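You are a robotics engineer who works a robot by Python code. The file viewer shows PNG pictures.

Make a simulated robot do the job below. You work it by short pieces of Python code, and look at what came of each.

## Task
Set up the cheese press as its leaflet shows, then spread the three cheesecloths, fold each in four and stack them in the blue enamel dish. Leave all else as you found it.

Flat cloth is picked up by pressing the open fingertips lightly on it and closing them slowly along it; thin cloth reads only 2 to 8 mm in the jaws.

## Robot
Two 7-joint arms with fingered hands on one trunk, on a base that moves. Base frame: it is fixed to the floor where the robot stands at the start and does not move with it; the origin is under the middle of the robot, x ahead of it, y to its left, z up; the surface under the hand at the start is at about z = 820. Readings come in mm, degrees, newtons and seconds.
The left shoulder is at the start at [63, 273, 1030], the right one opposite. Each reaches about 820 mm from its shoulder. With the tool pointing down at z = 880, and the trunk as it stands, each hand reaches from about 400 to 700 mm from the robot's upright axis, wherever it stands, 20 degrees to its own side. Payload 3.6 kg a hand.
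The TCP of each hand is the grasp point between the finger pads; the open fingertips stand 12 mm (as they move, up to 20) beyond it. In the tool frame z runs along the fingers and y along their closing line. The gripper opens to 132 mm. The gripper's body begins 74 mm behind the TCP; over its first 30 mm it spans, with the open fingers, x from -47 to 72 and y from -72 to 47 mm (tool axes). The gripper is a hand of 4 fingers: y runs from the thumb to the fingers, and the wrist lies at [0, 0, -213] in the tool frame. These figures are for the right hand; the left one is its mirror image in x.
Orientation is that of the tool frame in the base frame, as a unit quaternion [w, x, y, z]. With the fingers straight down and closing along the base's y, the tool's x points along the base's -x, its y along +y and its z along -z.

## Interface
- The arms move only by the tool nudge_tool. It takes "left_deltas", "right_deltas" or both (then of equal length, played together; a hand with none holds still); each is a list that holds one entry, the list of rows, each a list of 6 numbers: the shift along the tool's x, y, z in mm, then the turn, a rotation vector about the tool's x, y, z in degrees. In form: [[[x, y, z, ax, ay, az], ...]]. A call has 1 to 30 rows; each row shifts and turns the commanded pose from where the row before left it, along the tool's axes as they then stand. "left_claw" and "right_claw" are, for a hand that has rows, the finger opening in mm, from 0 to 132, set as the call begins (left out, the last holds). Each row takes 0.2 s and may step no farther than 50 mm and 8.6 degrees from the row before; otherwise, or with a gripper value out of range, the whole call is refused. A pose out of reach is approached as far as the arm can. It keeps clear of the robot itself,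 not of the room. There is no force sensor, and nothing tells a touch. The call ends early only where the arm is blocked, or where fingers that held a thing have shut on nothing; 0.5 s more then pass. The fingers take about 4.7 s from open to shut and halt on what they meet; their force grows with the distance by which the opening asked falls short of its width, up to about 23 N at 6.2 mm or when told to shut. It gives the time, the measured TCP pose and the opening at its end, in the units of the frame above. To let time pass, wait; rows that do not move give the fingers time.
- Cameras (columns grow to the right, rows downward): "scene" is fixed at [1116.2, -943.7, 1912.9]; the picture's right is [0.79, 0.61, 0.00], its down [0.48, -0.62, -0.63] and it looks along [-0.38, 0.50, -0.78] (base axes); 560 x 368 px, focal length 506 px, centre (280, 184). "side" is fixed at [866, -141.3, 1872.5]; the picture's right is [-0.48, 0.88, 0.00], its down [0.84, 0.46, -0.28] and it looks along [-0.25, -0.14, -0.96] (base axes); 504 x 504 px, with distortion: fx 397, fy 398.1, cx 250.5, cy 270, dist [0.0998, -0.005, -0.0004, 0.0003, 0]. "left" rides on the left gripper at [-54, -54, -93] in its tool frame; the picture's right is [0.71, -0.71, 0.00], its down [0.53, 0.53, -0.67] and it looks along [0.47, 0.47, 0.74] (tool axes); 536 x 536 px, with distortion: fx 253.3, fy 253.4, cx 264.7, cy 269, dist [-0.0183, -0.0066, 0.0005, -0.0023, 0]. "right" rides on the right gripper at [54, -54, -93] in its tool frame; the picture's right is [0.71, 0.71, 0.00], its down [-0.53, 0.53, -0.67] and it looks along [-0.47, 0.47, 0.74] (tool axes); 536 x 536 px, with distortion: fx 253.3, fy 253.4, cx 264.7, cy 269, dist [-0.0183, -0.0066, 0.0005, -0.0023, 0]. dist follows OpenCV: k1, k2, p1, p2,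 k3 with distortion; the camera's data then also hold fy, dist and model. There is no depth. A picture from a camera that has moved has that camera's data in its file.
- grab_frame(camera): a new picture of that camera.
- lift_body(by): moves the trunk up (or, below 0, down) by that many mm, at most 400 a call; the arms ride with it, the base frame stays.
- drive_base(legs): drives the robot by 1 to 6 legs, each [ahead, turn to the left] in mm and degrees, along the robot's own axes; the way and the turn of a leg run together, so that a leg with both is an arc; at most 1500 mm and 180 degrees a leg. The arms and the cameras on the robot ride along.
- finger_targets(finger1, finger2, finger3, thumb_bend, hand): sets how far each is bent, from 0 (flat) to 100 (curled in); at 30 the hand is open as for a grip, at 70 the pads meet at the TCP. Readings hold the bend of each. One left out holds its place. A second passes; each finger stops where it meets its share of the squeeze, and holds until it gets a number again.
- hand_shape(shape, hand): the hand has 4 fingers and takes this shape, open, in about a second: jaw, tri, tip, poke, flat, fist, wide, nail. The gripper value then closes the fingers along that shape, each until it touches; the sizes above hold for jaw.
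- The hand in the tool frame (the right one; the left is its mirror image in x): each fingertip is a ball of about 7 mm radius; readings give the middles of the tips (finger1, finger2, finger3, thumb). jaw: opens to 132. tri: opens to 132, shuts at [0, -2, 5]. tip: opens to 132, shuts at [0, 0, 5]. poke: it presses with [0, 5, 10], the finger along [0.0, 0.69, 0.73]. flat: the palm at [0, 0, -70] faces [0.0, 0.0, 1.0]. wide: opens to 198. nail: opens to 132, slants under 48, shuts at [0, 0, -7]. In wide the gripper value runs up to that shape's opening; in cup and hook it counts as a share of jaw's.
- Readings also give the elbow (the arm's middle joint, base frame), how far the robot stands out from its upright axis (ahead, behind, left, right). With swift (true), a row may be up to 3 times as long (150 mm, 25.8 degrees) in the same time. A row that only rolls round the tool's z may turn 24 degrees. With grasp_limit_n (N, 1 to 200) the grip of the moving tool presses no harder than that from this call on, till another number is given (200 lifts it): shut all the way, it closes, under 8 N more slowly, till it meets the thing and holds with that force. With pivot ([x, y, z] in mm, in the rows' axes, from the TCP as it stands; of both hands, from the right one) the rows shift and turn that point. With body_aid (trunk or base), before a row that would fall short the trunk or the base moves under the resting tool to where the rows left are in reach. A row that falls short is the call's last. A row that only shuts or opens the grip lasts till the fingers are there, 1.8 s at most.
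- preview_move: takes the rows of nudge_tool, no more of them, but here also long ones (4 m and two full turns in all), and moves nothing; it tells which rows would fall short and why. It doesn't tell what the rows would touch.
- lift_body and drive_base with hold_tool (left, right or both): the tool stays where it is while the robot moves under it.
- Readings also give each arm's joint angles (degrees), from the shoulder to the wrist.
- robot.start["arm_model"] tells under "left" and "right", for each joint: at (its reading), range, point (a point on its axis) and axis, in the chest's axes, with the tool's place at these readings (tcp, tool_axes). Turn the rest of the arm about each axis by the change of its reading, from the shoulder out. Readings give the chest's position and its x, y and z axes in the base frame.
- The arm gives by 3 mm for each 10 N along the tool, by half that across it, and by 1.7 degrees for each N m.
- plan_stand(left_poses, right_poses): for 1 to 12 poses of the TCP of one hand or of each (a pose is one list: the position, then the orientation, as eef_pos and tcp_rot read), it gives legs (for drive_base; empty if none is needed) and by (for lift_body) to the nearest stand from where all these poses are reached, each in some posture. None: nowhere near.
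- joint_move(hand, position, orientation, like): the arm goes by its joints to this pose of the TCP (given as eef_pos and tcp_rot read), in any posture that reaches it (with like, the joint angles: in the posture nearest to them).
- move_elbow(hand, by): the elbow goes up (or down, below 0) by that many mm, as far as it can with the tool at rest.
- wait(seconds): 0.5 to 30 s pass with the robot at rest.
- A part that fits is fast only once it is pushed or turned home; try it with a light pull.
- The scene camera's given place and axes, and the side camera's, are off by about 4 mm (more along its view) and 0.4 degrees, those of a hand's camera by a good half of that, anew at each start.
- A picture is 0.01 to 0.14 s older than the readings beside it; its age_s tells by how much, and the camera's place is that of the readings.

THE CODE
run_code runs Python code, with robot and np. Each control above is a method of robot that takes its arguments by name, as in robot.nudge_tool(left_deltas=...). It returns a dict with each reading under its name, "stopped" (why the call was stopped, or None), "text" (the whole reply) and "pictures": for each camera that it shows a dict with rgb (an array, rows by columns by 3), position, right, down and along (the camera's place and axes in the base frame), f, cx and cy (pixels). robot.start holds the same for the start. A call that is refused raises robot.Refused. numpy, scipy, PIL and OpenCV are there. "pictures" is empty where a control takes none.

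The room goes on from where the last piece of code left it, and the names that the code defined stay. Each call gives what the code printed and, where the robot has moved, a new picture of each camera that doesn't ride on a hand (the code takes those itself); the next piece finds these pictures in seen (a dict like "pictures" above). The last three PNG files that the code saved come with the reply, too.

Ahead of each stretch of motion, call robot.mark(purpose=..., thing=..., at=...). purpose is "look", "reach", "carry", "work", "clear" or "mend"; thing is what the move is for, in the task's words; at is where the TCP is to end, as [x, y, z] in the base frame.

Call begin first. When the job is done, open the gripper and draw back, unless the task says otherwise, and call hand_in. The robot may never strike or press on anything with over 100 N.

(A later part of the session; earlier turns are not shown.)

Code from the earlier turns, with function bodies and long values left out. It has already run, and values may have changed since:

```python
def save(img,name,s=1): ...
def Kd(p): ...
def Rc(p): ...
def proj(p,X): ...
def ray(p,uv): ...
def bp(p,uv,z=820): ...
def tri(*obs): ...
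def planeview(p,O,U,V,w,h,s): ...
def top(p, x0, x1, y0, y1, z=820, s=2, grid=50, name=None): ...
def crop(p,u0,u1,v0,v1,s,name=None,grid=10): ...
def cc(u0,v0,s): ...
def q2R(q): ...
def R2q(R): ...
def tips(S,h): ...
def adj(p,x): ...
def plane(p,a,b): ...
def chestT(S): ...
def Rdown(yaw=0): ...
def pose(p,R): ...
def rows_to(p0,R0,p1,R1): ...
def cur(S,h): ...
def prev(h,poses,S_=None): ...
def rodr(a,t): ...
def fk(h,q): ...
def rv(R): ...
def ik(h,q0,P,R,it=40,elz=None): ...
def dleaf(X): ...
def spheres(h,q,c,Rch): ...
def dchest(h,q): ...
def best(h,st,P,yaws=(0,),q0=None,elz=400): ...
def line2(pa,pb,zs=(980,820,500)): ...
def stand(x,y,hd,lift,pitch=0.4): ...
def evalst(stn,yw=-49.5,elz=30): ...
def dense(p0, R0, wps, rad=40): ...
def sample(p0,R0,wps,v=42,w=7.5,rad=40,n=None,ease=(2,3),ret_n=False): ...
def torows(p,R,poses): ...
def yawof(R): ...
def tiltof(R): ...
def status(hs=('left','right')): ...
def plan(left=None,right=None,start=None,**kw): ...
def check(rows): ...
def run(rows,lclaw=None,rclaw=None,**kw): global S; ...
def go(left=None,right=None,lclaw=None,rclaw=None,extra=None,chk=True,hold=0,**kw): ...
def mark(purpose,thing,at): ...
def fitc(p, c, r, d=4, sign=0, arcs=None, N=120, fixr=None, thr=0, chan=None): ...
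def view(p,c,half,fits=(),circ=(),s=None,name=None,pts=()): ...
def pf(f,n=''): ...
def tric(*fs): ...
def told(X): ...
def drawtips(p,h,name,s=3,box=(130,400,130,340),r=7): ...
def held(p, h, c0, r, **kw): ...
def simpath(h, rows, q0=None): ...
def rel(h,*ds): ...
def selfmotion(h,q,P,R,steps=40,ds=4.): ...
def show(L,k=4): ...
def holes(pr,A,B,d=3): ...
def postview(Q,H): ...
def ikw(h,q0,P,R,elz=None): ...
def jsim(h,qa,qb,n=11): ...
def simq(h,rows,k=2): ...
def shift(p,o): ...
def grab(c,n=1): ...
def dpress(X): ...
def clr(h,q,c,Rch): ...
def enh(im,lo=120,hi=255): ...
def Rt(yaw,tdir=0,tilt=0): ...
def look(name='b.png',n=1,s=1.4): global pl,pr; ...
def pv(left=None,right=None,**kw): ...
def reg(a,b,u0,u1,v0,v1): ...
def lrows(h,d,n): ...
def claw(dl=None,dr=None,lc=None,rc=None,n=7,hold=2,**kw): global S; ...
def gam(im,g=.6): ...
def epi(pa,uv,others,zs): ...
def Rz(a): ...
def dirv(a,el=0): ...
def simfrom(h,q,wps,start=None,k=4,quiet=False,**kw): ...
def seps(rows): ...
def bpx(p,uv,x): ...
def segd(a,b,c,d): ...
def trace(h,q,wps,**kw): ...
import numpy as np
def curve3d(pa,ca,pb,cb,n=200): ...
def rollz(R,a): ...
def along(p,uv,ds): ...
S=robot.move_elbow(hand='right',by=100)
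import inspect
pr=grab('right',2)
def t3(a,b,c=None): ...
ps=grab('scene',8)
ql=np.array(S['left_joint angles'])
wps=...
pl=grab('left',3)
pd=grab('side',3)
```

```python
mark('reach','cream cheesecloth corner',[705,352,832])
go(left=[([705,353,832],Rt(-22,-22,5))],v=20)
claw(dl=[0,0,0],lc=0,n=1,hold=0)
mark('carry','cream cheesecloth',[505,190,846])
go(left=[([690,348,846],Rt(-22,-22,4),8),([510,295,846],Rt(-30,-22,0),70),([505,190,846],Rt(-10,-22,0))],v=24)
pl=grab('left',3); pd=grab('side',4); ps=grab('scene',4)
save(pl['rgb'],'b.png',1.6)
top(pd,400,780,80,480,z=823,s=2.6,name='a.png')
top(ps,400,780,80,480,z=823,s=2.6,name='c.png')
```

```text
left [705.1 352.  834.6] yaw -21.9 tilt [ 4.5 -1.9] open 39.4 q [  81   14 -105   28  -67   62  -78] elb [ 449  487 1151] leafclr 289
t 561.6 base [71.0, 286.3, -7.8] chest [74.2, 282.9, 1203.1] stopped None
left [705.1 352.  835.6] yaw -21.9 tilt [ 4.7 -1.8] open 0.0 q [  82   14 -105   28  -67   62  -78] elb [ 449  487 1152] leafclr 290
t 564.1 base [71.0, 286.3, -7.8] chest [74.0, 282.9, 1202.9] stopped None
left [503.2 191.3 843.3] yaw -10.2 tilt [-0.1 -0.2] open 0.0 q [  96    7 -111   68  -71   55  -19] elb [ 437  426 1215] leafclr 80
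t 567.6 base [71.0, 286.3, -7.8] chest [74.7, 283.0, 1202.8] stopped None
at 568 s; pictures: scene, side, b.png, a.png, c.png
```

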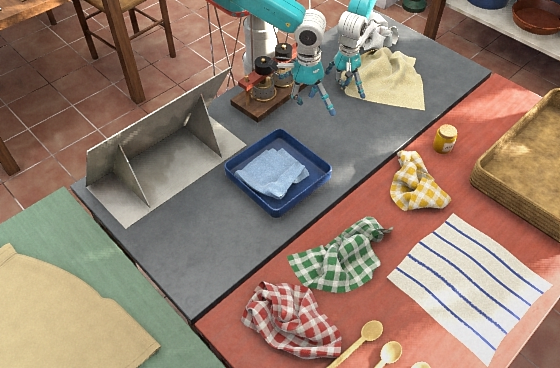

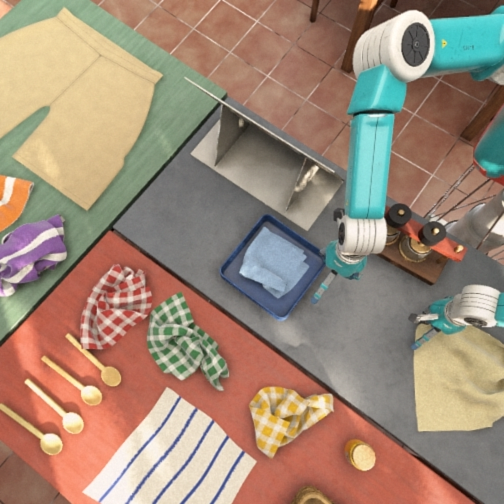

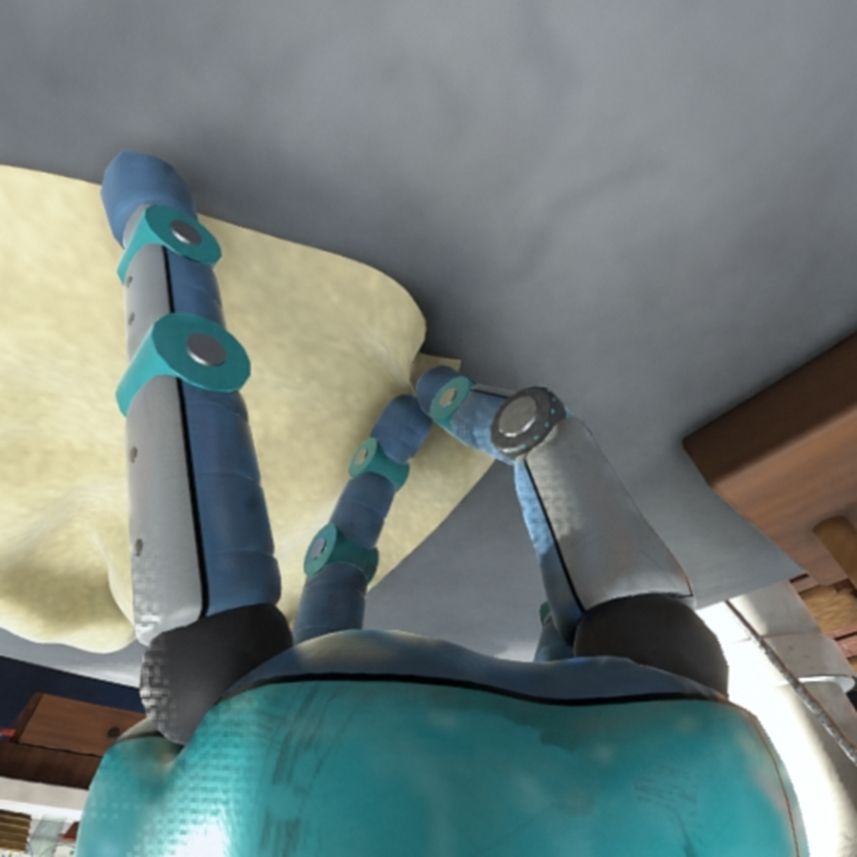

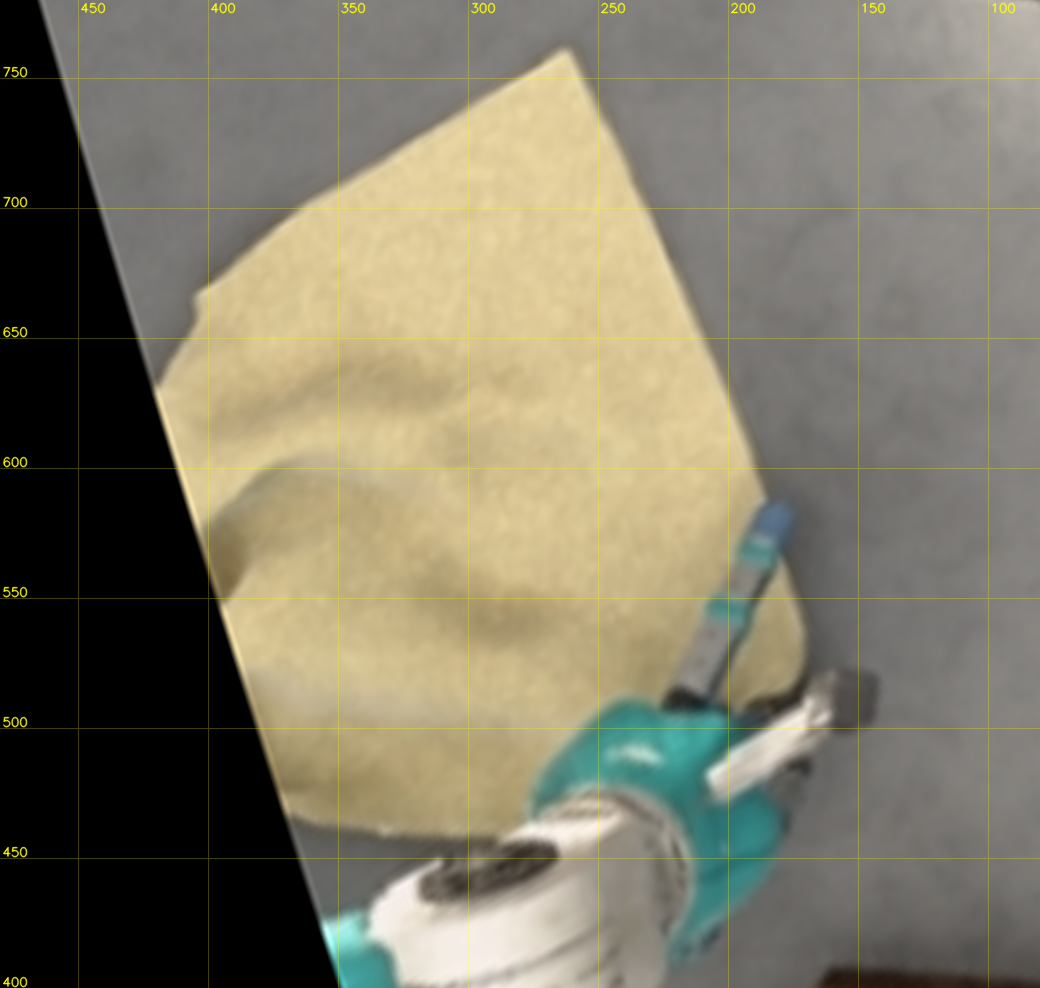

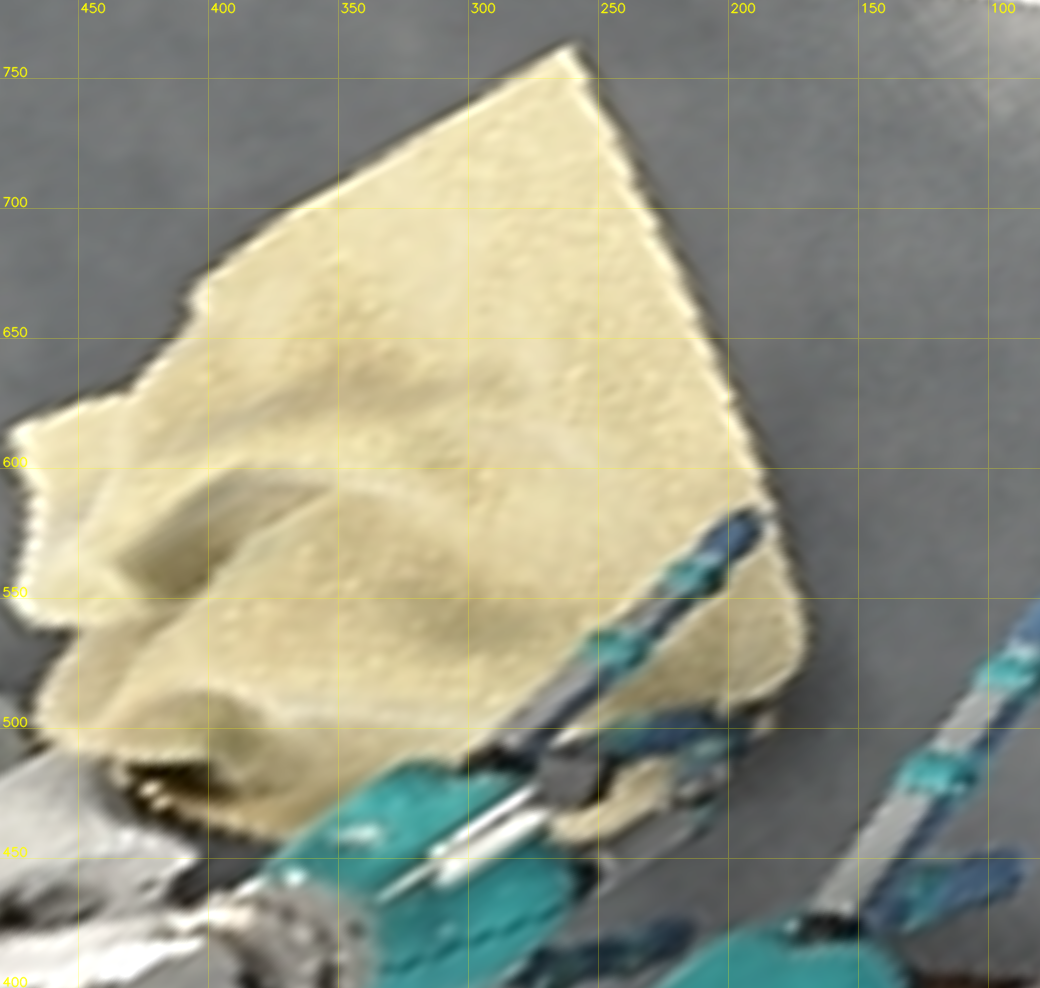

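```python
L=[([512,65,848],Rt(0,-90,14))]
Rr=[([530,-150,1010],Rdown(50))]
rows=pv(left=L,right=Rr,v=20)
seps(rows)
simq('left',rows['left'],3); simq('right',rows['right'],3)
```

```text
10 left hand would fall short: row 8, 9, 10 (row 8: the arm would meet the robot's body; short by 14.0 mm and 2.0 degrees; the last pose is in reach with the trunk moved by -150.0 mm; with body_aid the robot looks for a place from which the rows are in reach)
[504 185 844] [  95    6 -111   66  -71   55  -20] [ 436  423 1211] 80 0
[507 140 845] [  93    1 -108   57  -69   54  -20] [ 425  402 1195] 82 0
[510  92 847] [  91   -6 -105   45  -67   54  -22] [ 405  375 1173] 86 0
[512  65 848] [  89  -11 -103   35  -66   54  -25] [ 386  355 1159] 87 0
[ 545  -93 1000] [ 106   58 -118   86  118  -63  -58] [ 300 -187 1333] 93 0
[ 539 -114 1004] [ 104   62 -116   86  116  -65  -80] [ 288 -202 1329] 100 0
[ 533 -137 1008] [ 103   65 -114   86  114  -67 -105] [ 275 -217 1324] 114 0
[ 530 -150 1010] [ 102   67 -112   86  114  -68 -119] [ 268 -224 1321] 107 0
at 568 s; pictures: scene, side
```

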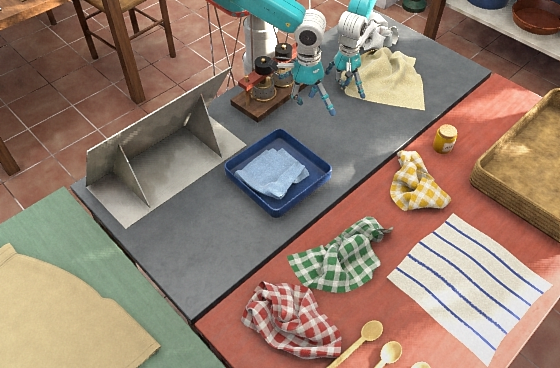

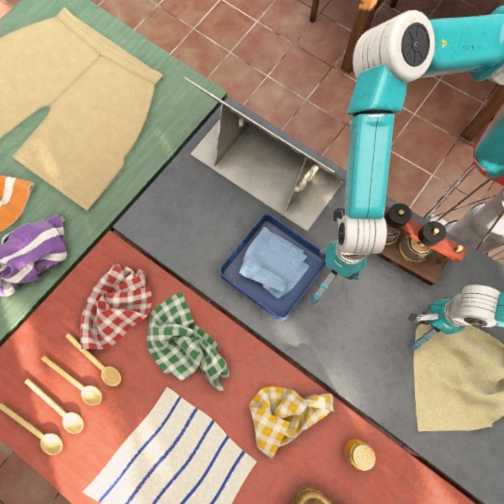

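```python
L=[([515,92,848],Rt(0,-85,22))]
Rr=[([535,-130,1005],Rdown(50))]
rows=pv(left=L,right=Rr,v=20)
ok,t=check(rows)
if ok:
    mark('carry','cream cheesecloth',[515,92,848])
    run(rows);status()
    pl=grab('left',3); pd=grab('side',4); ps=grab('scene',6)
    save(pl['rgb'],'b.png',1.6)
    top(pd,380,780,20,460,z=823,s=2.4,name='a.png')
    top(ps,380,780,20,460,z=823,s=2.4,name='c.png')
```

```text
10 every row is in reach
left [515.9  91.9 846.9] yaw 0.5 tilt [  2.4 -21.7] open 0.0 q [  92    2 -107   59  -71   38  -14] elb [ 429  412 1187] leafclr 86
right [ 534.8 -130.4 1004.7] yaw 49.8 tilt [-0.1 -0. ] open 26.6 q [ 101   65 -111   86  113  -68 -115] elb [ 277 -217 1319] leafclr 117
t 570.0 base [71.0, 286.3, -7.8] chest [74.5, 282.8, 1201.8] stopped None
at 570 s; pictures: scene, side, b.png, a.png, c.png
```

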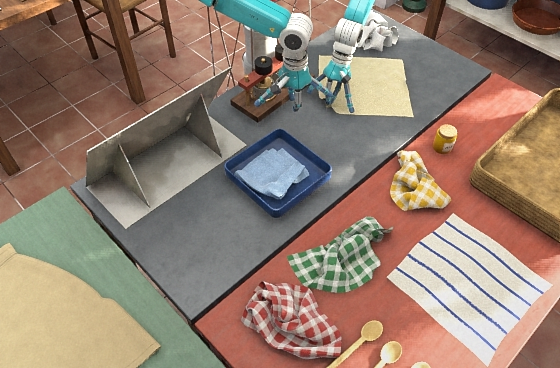

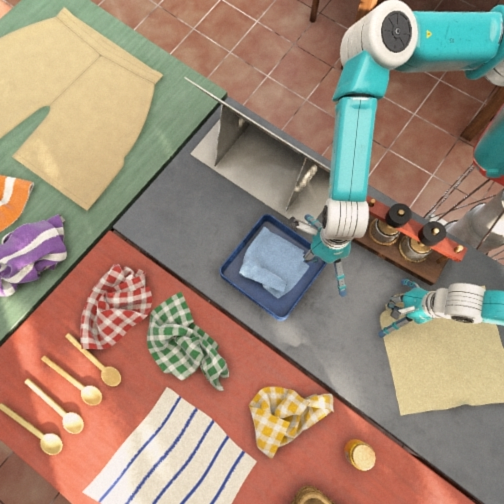

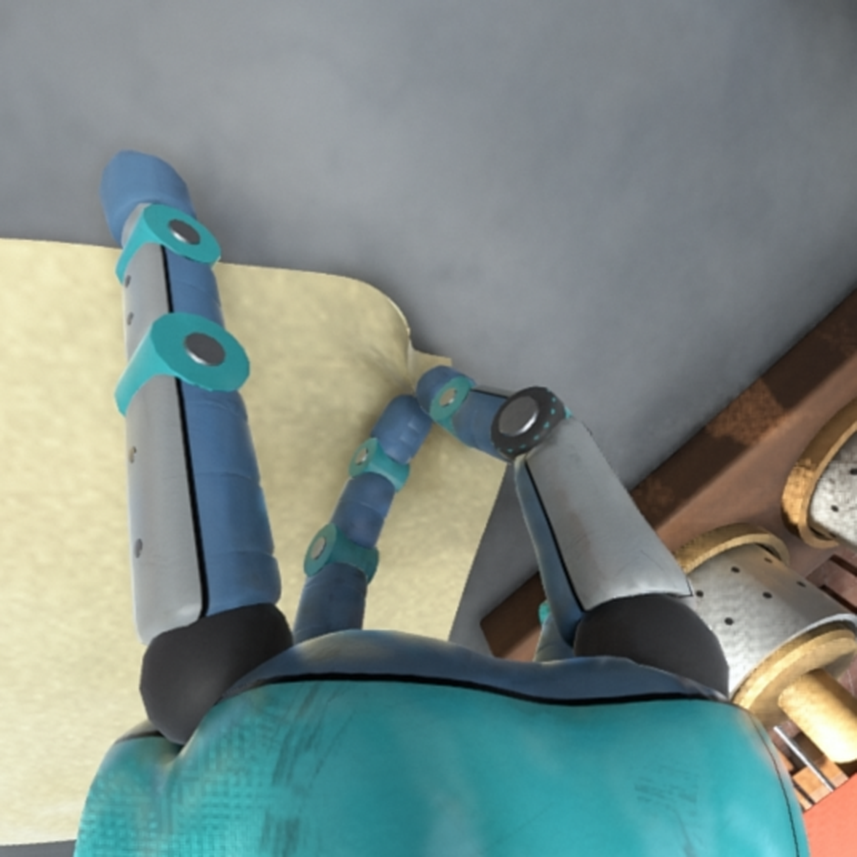

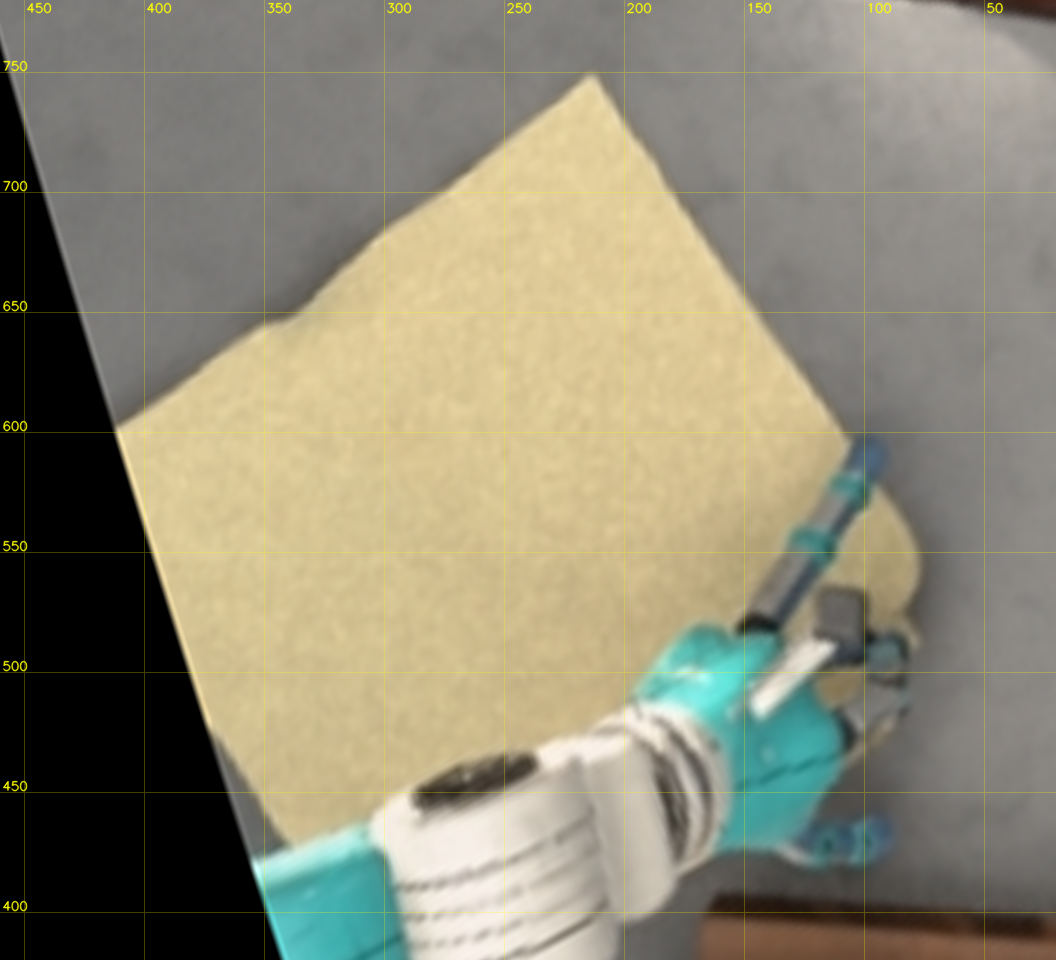

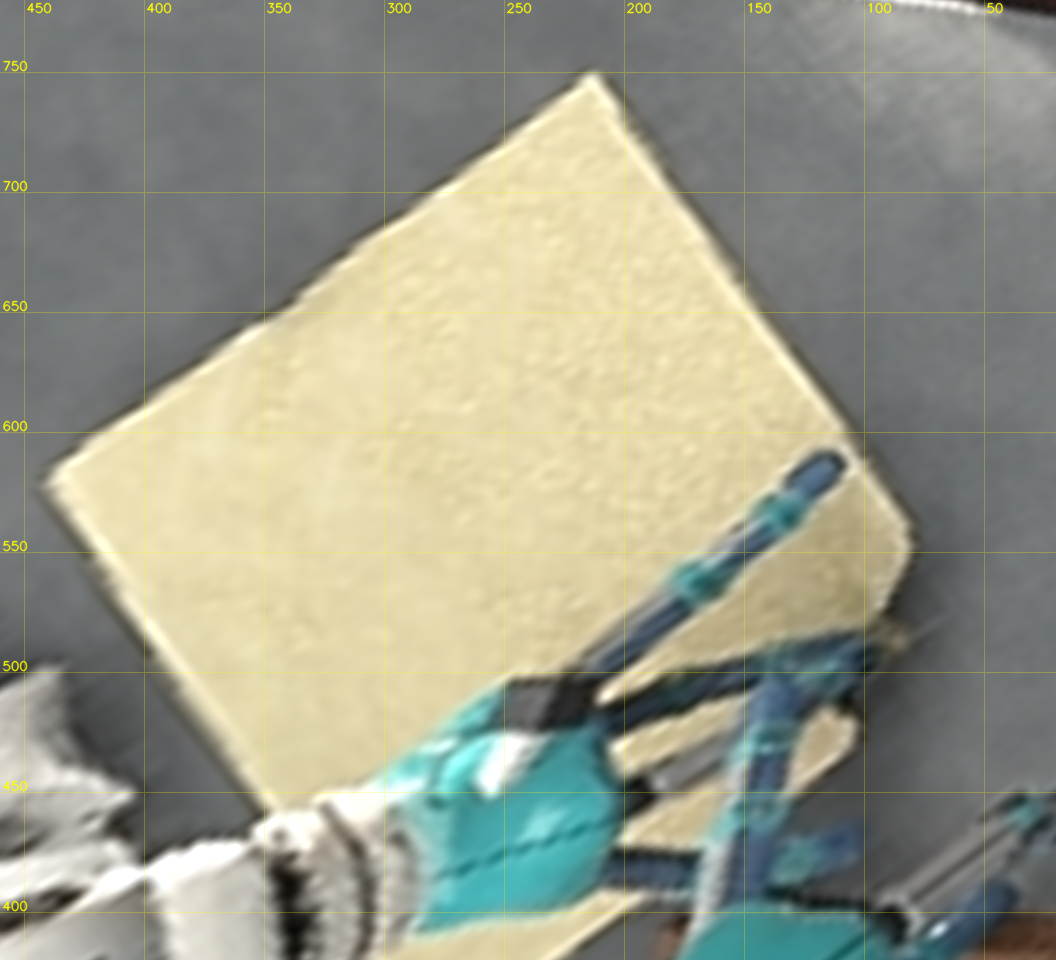

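```python
Lw=[([505,130,915],Rt(5,-85,12),30),([400,262,915],Rdown(25),30),([372,254,890],Rdown(25))]
rows=pv(left=Lw+[([372,254,832],Rdown(25))],v=34)
simq('left',rows['left'],2)
Rw=[([508,80,890],Rdown(36),10),([508,80,832],Rdown(36))]
rows=pv(right=Rw,v=34)
simq('right',rows['right'],2)
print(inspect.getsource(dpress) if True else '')
```

```text
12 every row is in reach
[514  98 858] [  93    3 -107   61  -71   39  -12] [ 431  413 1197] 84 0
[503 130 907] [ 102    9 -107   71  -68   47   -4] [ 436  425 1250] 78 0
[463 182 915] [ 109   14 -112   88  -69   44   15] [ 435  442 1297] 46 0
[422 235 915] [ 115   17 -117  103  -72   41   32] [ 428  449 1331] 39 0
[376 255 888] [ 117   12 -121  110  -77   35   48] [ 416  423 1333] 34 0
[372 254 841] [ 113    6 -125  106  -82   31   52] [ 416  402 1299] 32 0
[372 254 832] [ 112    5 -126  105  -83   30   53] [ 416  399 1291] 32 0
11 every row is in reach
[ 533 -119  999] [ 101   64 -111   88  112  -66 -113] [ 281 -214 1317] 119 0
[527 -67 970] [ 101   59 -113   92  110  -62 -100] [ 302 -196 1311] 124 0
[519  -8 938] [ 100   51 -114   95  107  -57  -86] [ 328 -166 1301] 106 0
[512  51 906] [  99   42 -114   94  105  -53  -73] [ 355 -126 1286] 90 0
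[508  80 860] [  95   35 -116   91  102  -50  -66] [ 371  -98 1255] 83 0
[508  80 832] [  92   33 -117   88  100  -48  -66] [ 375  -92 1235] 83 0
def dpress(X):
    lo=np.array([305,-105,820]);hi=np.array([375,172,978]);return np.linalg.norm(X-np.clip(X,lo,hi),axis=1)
at 570 s; pictures: scene, side
```

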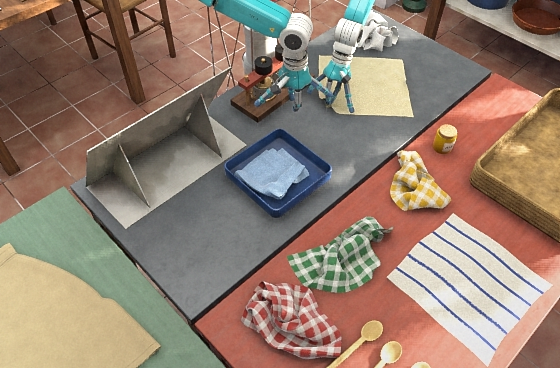

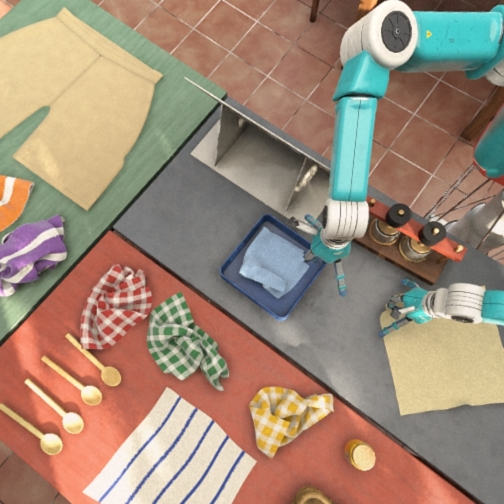

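```python
mark('clear','cream cheesecloth',[512,130,900])
claw(dl=[0,0,0],lc=36,n=1,hold=0)
mark('reach','cream cheesecloth corners',[372,256,890])
go(left=[([516,120,905],Rt(3,-85,14),25),([503,272,905],Rdown(15),45),([372,258,890],Rdown(25))],
   right=[([530,-90,990],Rdown(46),30),([508,80,890],Rdown(36))],rclaw=36,v=34)
look(n=3); pd=grab('side',4); ps=grab('scene',6)
top(ps,300,780,0,460,z=822,s=2.2,name='a.png')
im=np.hstack([top(pl,280,480,170,370,z=822,s=3.6,grid=20),top(pr,420,620,-20,180,z=822,s=3.6,grid=20)]);save(im,'c.png')
```

```text
left [515.8  92.  846.8] yaw 0.5 tilt [  2.4 -21.7] open 36.6 q [  92    2 -107   59  -71   38  -14] elb [ 429  412 1187] leafclr 85
t 571.4 base [71.0, 286.3, -7.8] chest [74.7, 282.9, 1201.8] stopped None
left [371.7 258.5 890.5] yaw 25.0 tilt [-0.2 -0.3] open 36.6 q [ 117   13 -120  111  -79   36   50] elb [ 419  429 1335] leafclr 38
right [508.1  80.5 890. ] yaw 36.4 tilt [0.2 0.2] open 36.5 q [  99   37 -115   94  103  -51  -67] elb [ 366 -103 1279] leafclr 83
t 574.2 base [71.0, 286.3, -7.8] chest [74.6, 283.0, 1203.7] stopped None
at 574 s; pictures: scene, side, b.png, a.png, c.png
```

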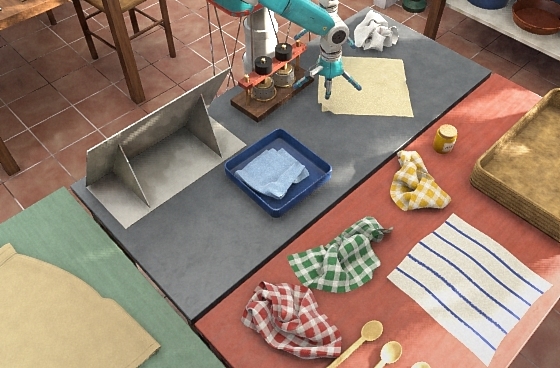

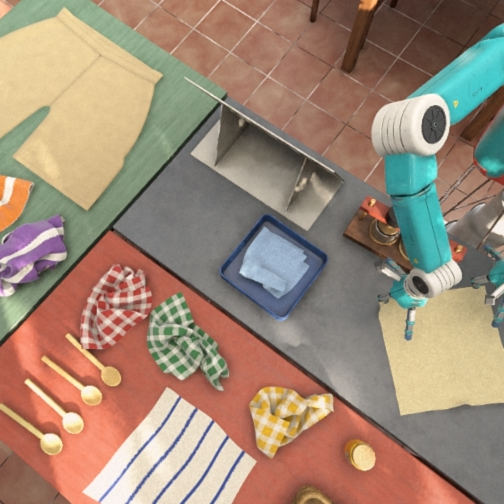

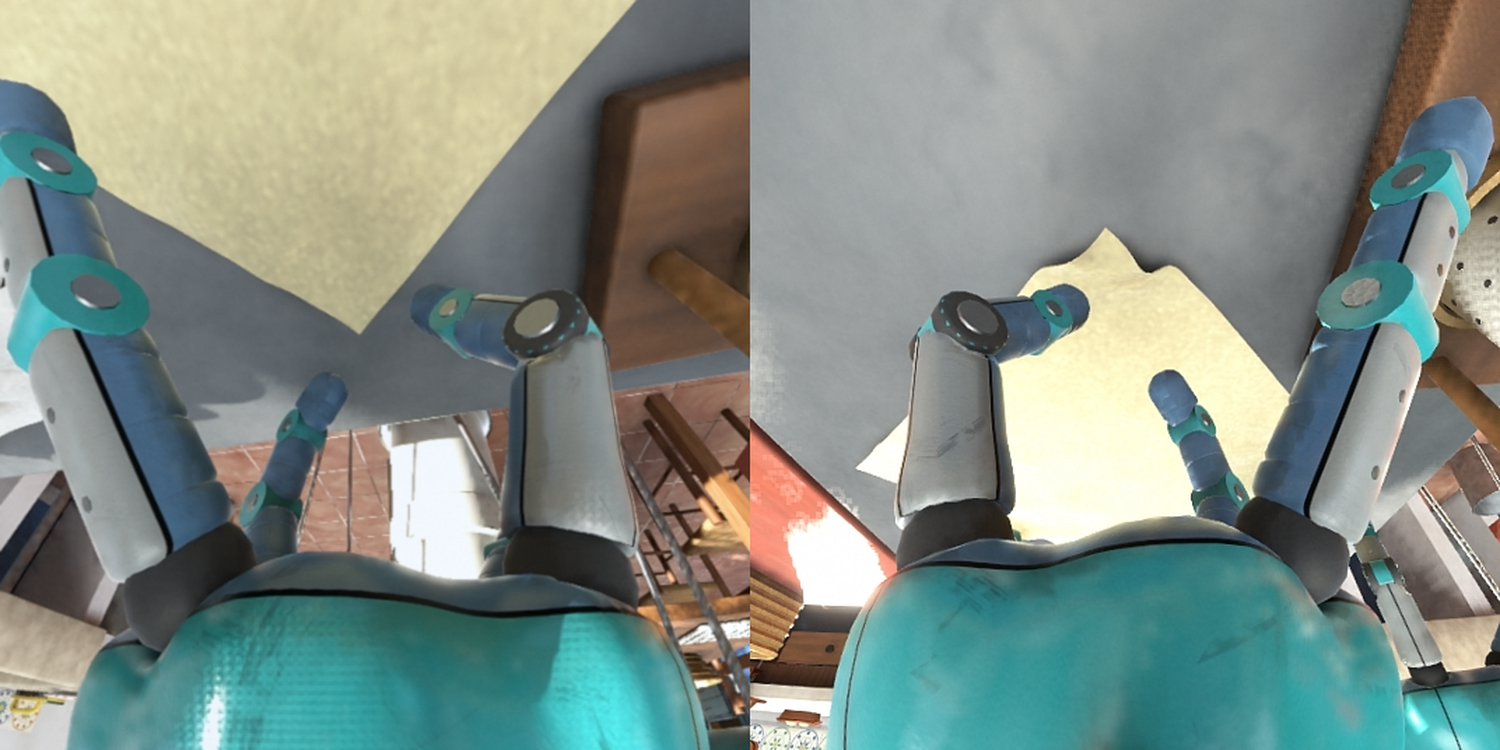

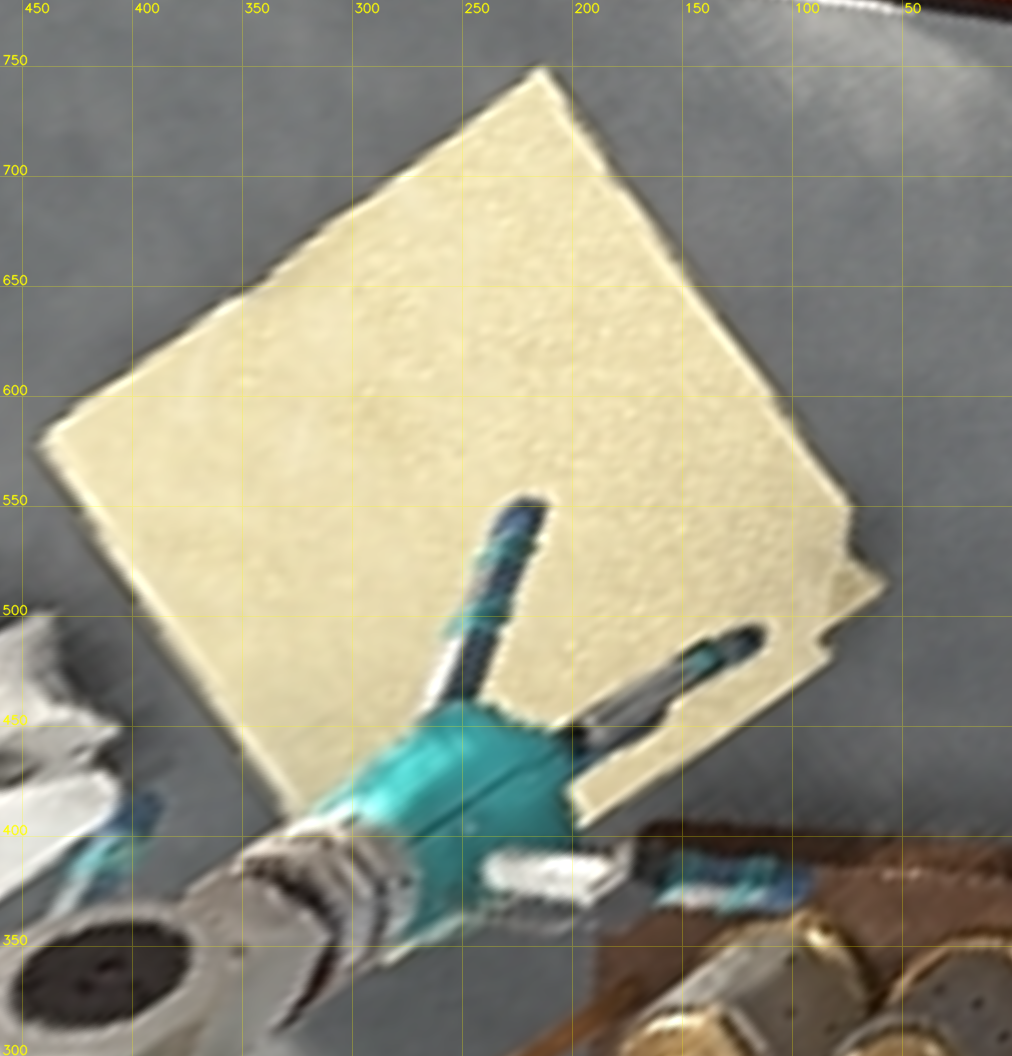

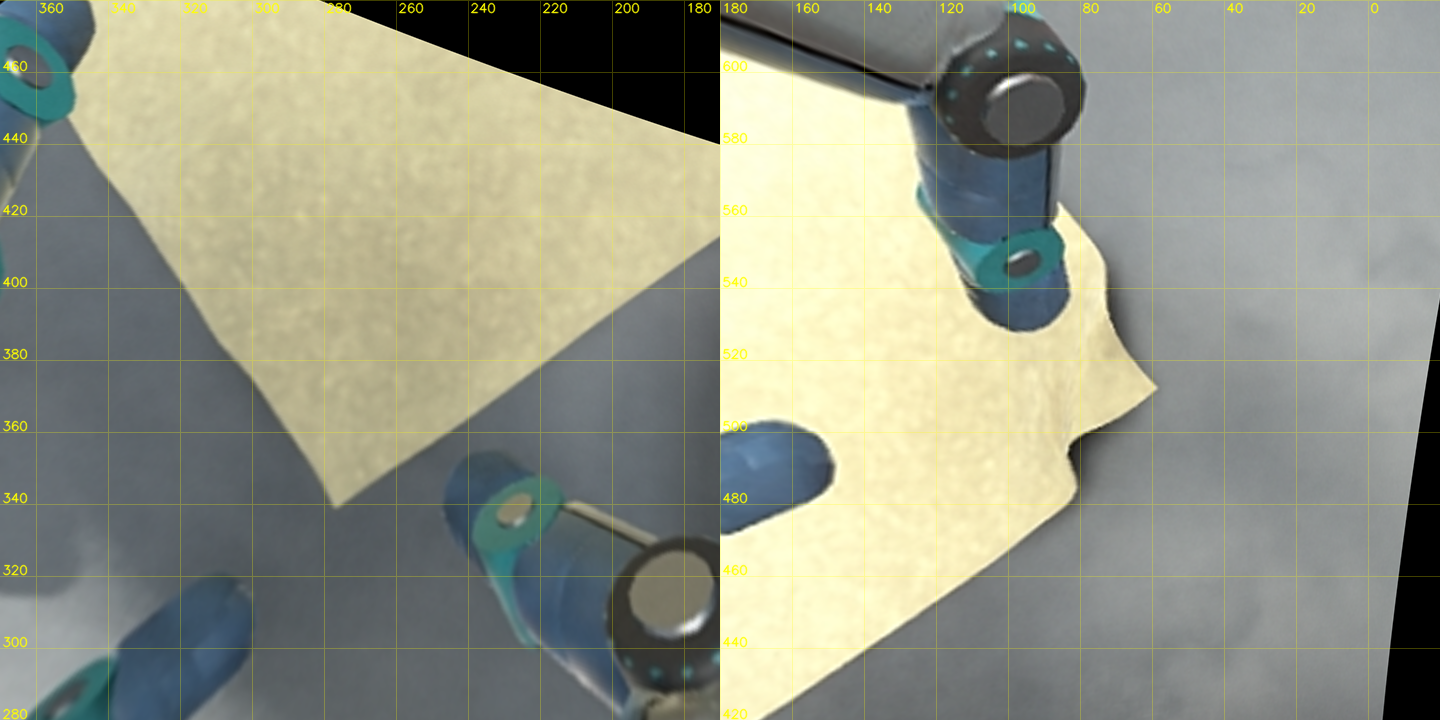

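```python
for uv in [(606/1.4,98/1.4),(600/1.4,250/1.4),(606/1.4,372/1.4)]:
    print(np.round(bp(pl,uv,845)))
top(pl,250,450,100,300,z=845,s=4,grid=20,name='a.png')
```

```text
[411. 164. 845.]
[359. 164. 845.]
[286. 156. 845.]
(p, uv, z=820)
at 574 s; pictures: a.png
```

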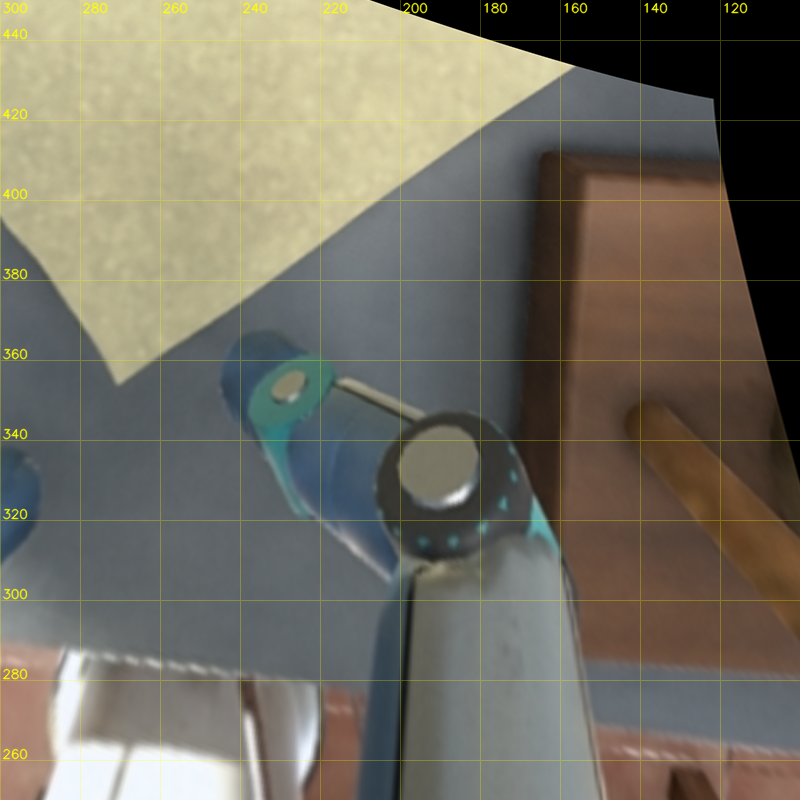

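```python
u=np.array([.59,-.807,0]);n_=np.array([.807,.59,0])
mark('reach','cream cheesecloth corners',[368.5,256.5,832])
go(left=[([368.5,256.5,832],Rdown(32))],right=[([499,82,832],Rdown(36))],rclaw=31,v=18)
claw(dl=15*u,dr=-12*u,lc=0,rc=0,n=7,hold=3)
look(n=2)
print(np.linalg.norm(cur(S,'left')[0]-cur(S,'right')[0]))
```

```text
left [369.  256.1 834.2] yaw 31.8 tilt [-0.1  0.1] open 37.1 q [ 110    8 -123  106  -87   34   62] elb [ 425  413 1285] leafclr 34
right [498.8  81.5 833. ] yaw 36.0 tilt [0.2 0.2] open 31.0 q [  94   33 -118   91   99  -46  -64] elb [ 374  -92 1243] leafclr 73
t 575.9 base [71.0, 286.3, -7.8] chest [74.2, 283.0, 1202.5] stopped None
left [377.6 244.6 834.9] yaw 31.8 tilt [-0.1  0.1] open 0.0 q [ 108    7 -122  102  -84   36   57] elb [ 427  413 1279] leafclr 22
right [491.1  91.7 833. ] yaw 36.0 tilt [0.2 0.2] open 0.2 q [  94   32 -118   92   98  -46  -61] elb [ 376  -87 1244] leafclr 65
t 578.4 base [71.0, 286.3, -7.8] chest [74.0, 283.3, 1202.4] stopped None
190.43179881521888
at 578 s; pictures: scene, side, b.png
```

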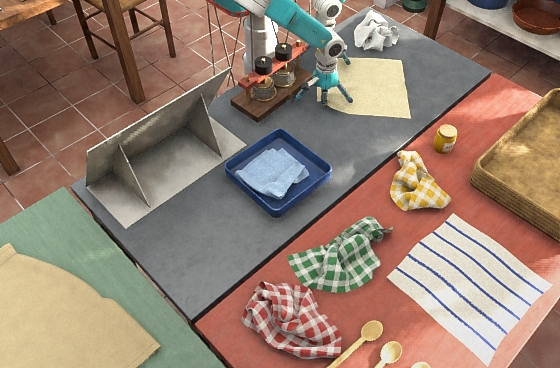

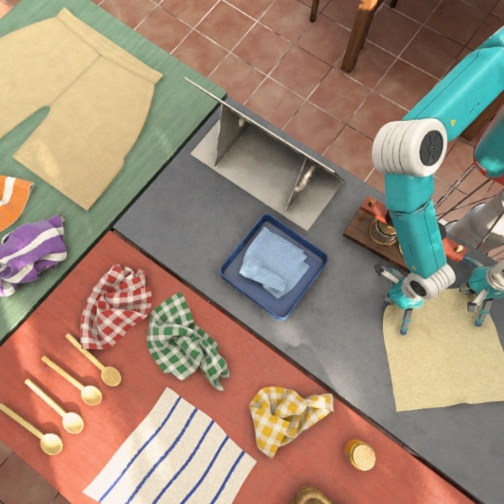

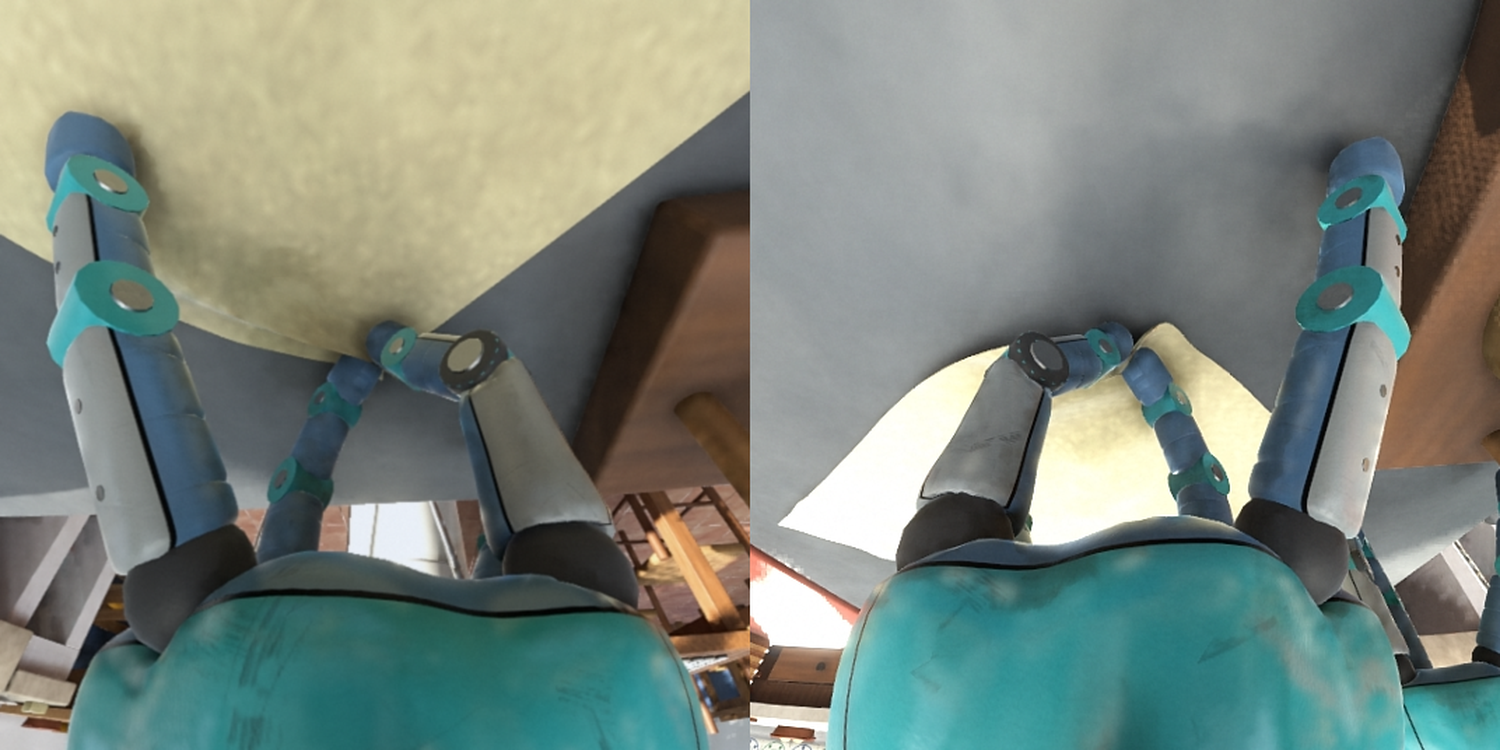

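```python
from scipy.interpolate import PchipInterpolator
def pairpose(k):
    mx,my,z,a,sep,tl,dyl,dyr=k
    d=np.array([-np.sin(np.radians(a)),np.cos(np.radians(a)),0]);M=np.array([mx,my,z])
    return {'left':(M+d*sep/2,Rt(a+dyl,a,tl)),'right':(M-d*sep/2,Rt(a+dyr,a,tl))}
def pairnow():
    (a,Ra),(b,Rb)=cur(S,'left'),cur(S,'right');d=a-b;ang=np.degrees(np.arctan2(-d[0],d[1]));M=(a+b)/2
    nrm=np.array([np.cos(np.radians(ang)),np.sin(np.radians(ang)),0]);tl=np.degrees(np.arcsin((Ra[:,2]+Rb[:,2])@nrm/2))
    def yw(R):
        R0=Rt(0,ang,tl)@Rdown(0).T;y=(R0.T@R)[:,1];return (np.degrees(np.arctan2(-y[0],y[1]))-ang+180)%360-180
    return [M[0],M[1],M[2],ang,np.linalg.norm(d[:2]),tl,yw(Ra),yw(Rb)]
def pairrows(keys,v=30,w=6):
    K=np.array([pairnow()]+keys,float)
    seg=np.maximum(np.linalg.norm(np.diff(K[:,:3],axis=0),axis=1)+np.abs(np.radians(np.diff(K[:,3])))*K[1:,4]/2, v/w*np.abs(np.diff(K[:,[3,5,6,7]],axis=0)).sum(1))
    s=np.r_[0,np.cumsum(seg)];f=PchipInterpolator(s,K)
    n=int(np.ceil(s[-1]/v))+2;wt=np.ones(n);wt[0]=wt[-1]=.35;wt[1]=wt[-2]=.7
    t=np.cumsum(wt)/wt.sum()*s[-1];P=[pairpose(f(x)) for x in t]
    return {h:torows(*cur(S,h),[p[h] for p in P]) for h in('left','right')}
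print(np.round(pairnow(),1))
rows=pairrows([(470,178,920,30,192,0,0,0),(505,160,1040,11,194,-5,0,0),(500,150,1135,0,194,-12,0,0)],v=32)
print(len(rows['left']),check(rows),seps(rows))
simq('left',rows['left'],3);simq('right',rows['right'],3)
```

```text
[ 4.344e+02  1.682e+02  8.340e+02  3.660e+01  1.904e+02  1.000e-01
 -4.800e+00 -6.000e-01]
14 (True, 'every row is in reach') [191. 191. 191. 192. 192. 193. 193. 194. 194. 194. 194. 194. 194. 194.]
[382 247 843] [ 109    8 -122  103  -83   37   56] [ 427  418 1285] 25 0
[418 260 912] [ 113   19 -117  106  -74   43   43] [ 433  465 1329] 54 0
[460 261 983] [ 114   28 -109  100  -64   55   18] [ 435  507 1349] 114 0
[ 490  254 1055] [ 114   31 -101   89  -55   69   -4] [ 433  521 1357] 182 0
[ 500  248 1126] [116  30 -95  77 -48  84 -19] [ 428  513 1367] 245 0
[ 500  247 1135] [116  30 -95  75 -47  86 -20] [ 427  510 1368] 253 0
[495  93 843] [  95   32 -118   92   99  -47  -62] [ 375  -87 1249] 70 0
[516  95 912] [ 101   36 -113   91  107  -54  -63] [ 367  -92 1288] 95 0
[528  80 983] [ 107   40 -111   90  115  -63  -59] [ 353 -103 1326] 138 0
[ 520   62 1055] [ 113   45 -110   88  124  -73  -54] [ 334 -112 1361] 185 0
[ 503   54 1126] [ 118   47 -108   85  132  -84  -51] [ 316 -115 1389] 230 0
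[ 500   53 1135] [ 119   48 -108   84  134  -86  -50] [ 314 -115 1392] 235 0
at 578 s; pictures: scene, side
```

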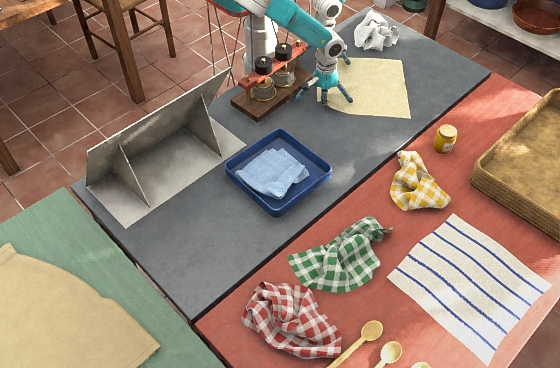

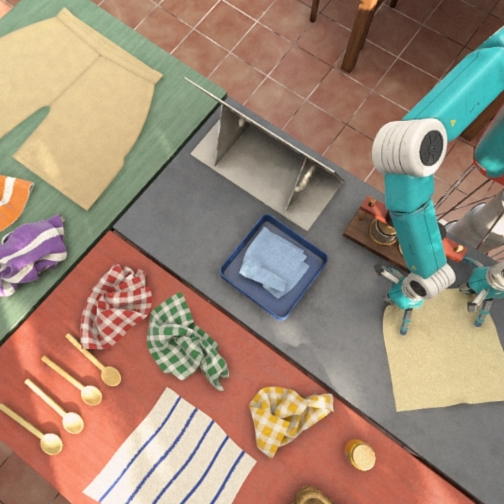

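```python
mark('work','cream cheesecloth, first fold',[500,247,1135])
run(rows);status()
look(n=2); pd=grab('side',4); ps=grab('scene',6)
crop(ps,290,420,0,130,8,'a.png')
crop(pd,370,504,250,400,7,'c.png')
```

```text
left [ 500.   247.1 1132.9] yaw 0.2 tilt [-12.1   0.1] open 0.0 q [116  30 -95  76 -47  86 -20] elb [ 427  511 1368] leafclr 253
right [ 501.5   55.  1134.3] yaw -0.4 tilt [-12.1  -0.4] open 0.0 q [ 120   47 -108   84  134  -86  -50] elb [ 315 -112 1394] leafclr 238
t 581.7 base [71.0, 286.3, -7.8] chest [74.7, 283.1, 1202.0] stopped None
at 583 s; pictures: scene, side, b.png, a.png, c.png
```

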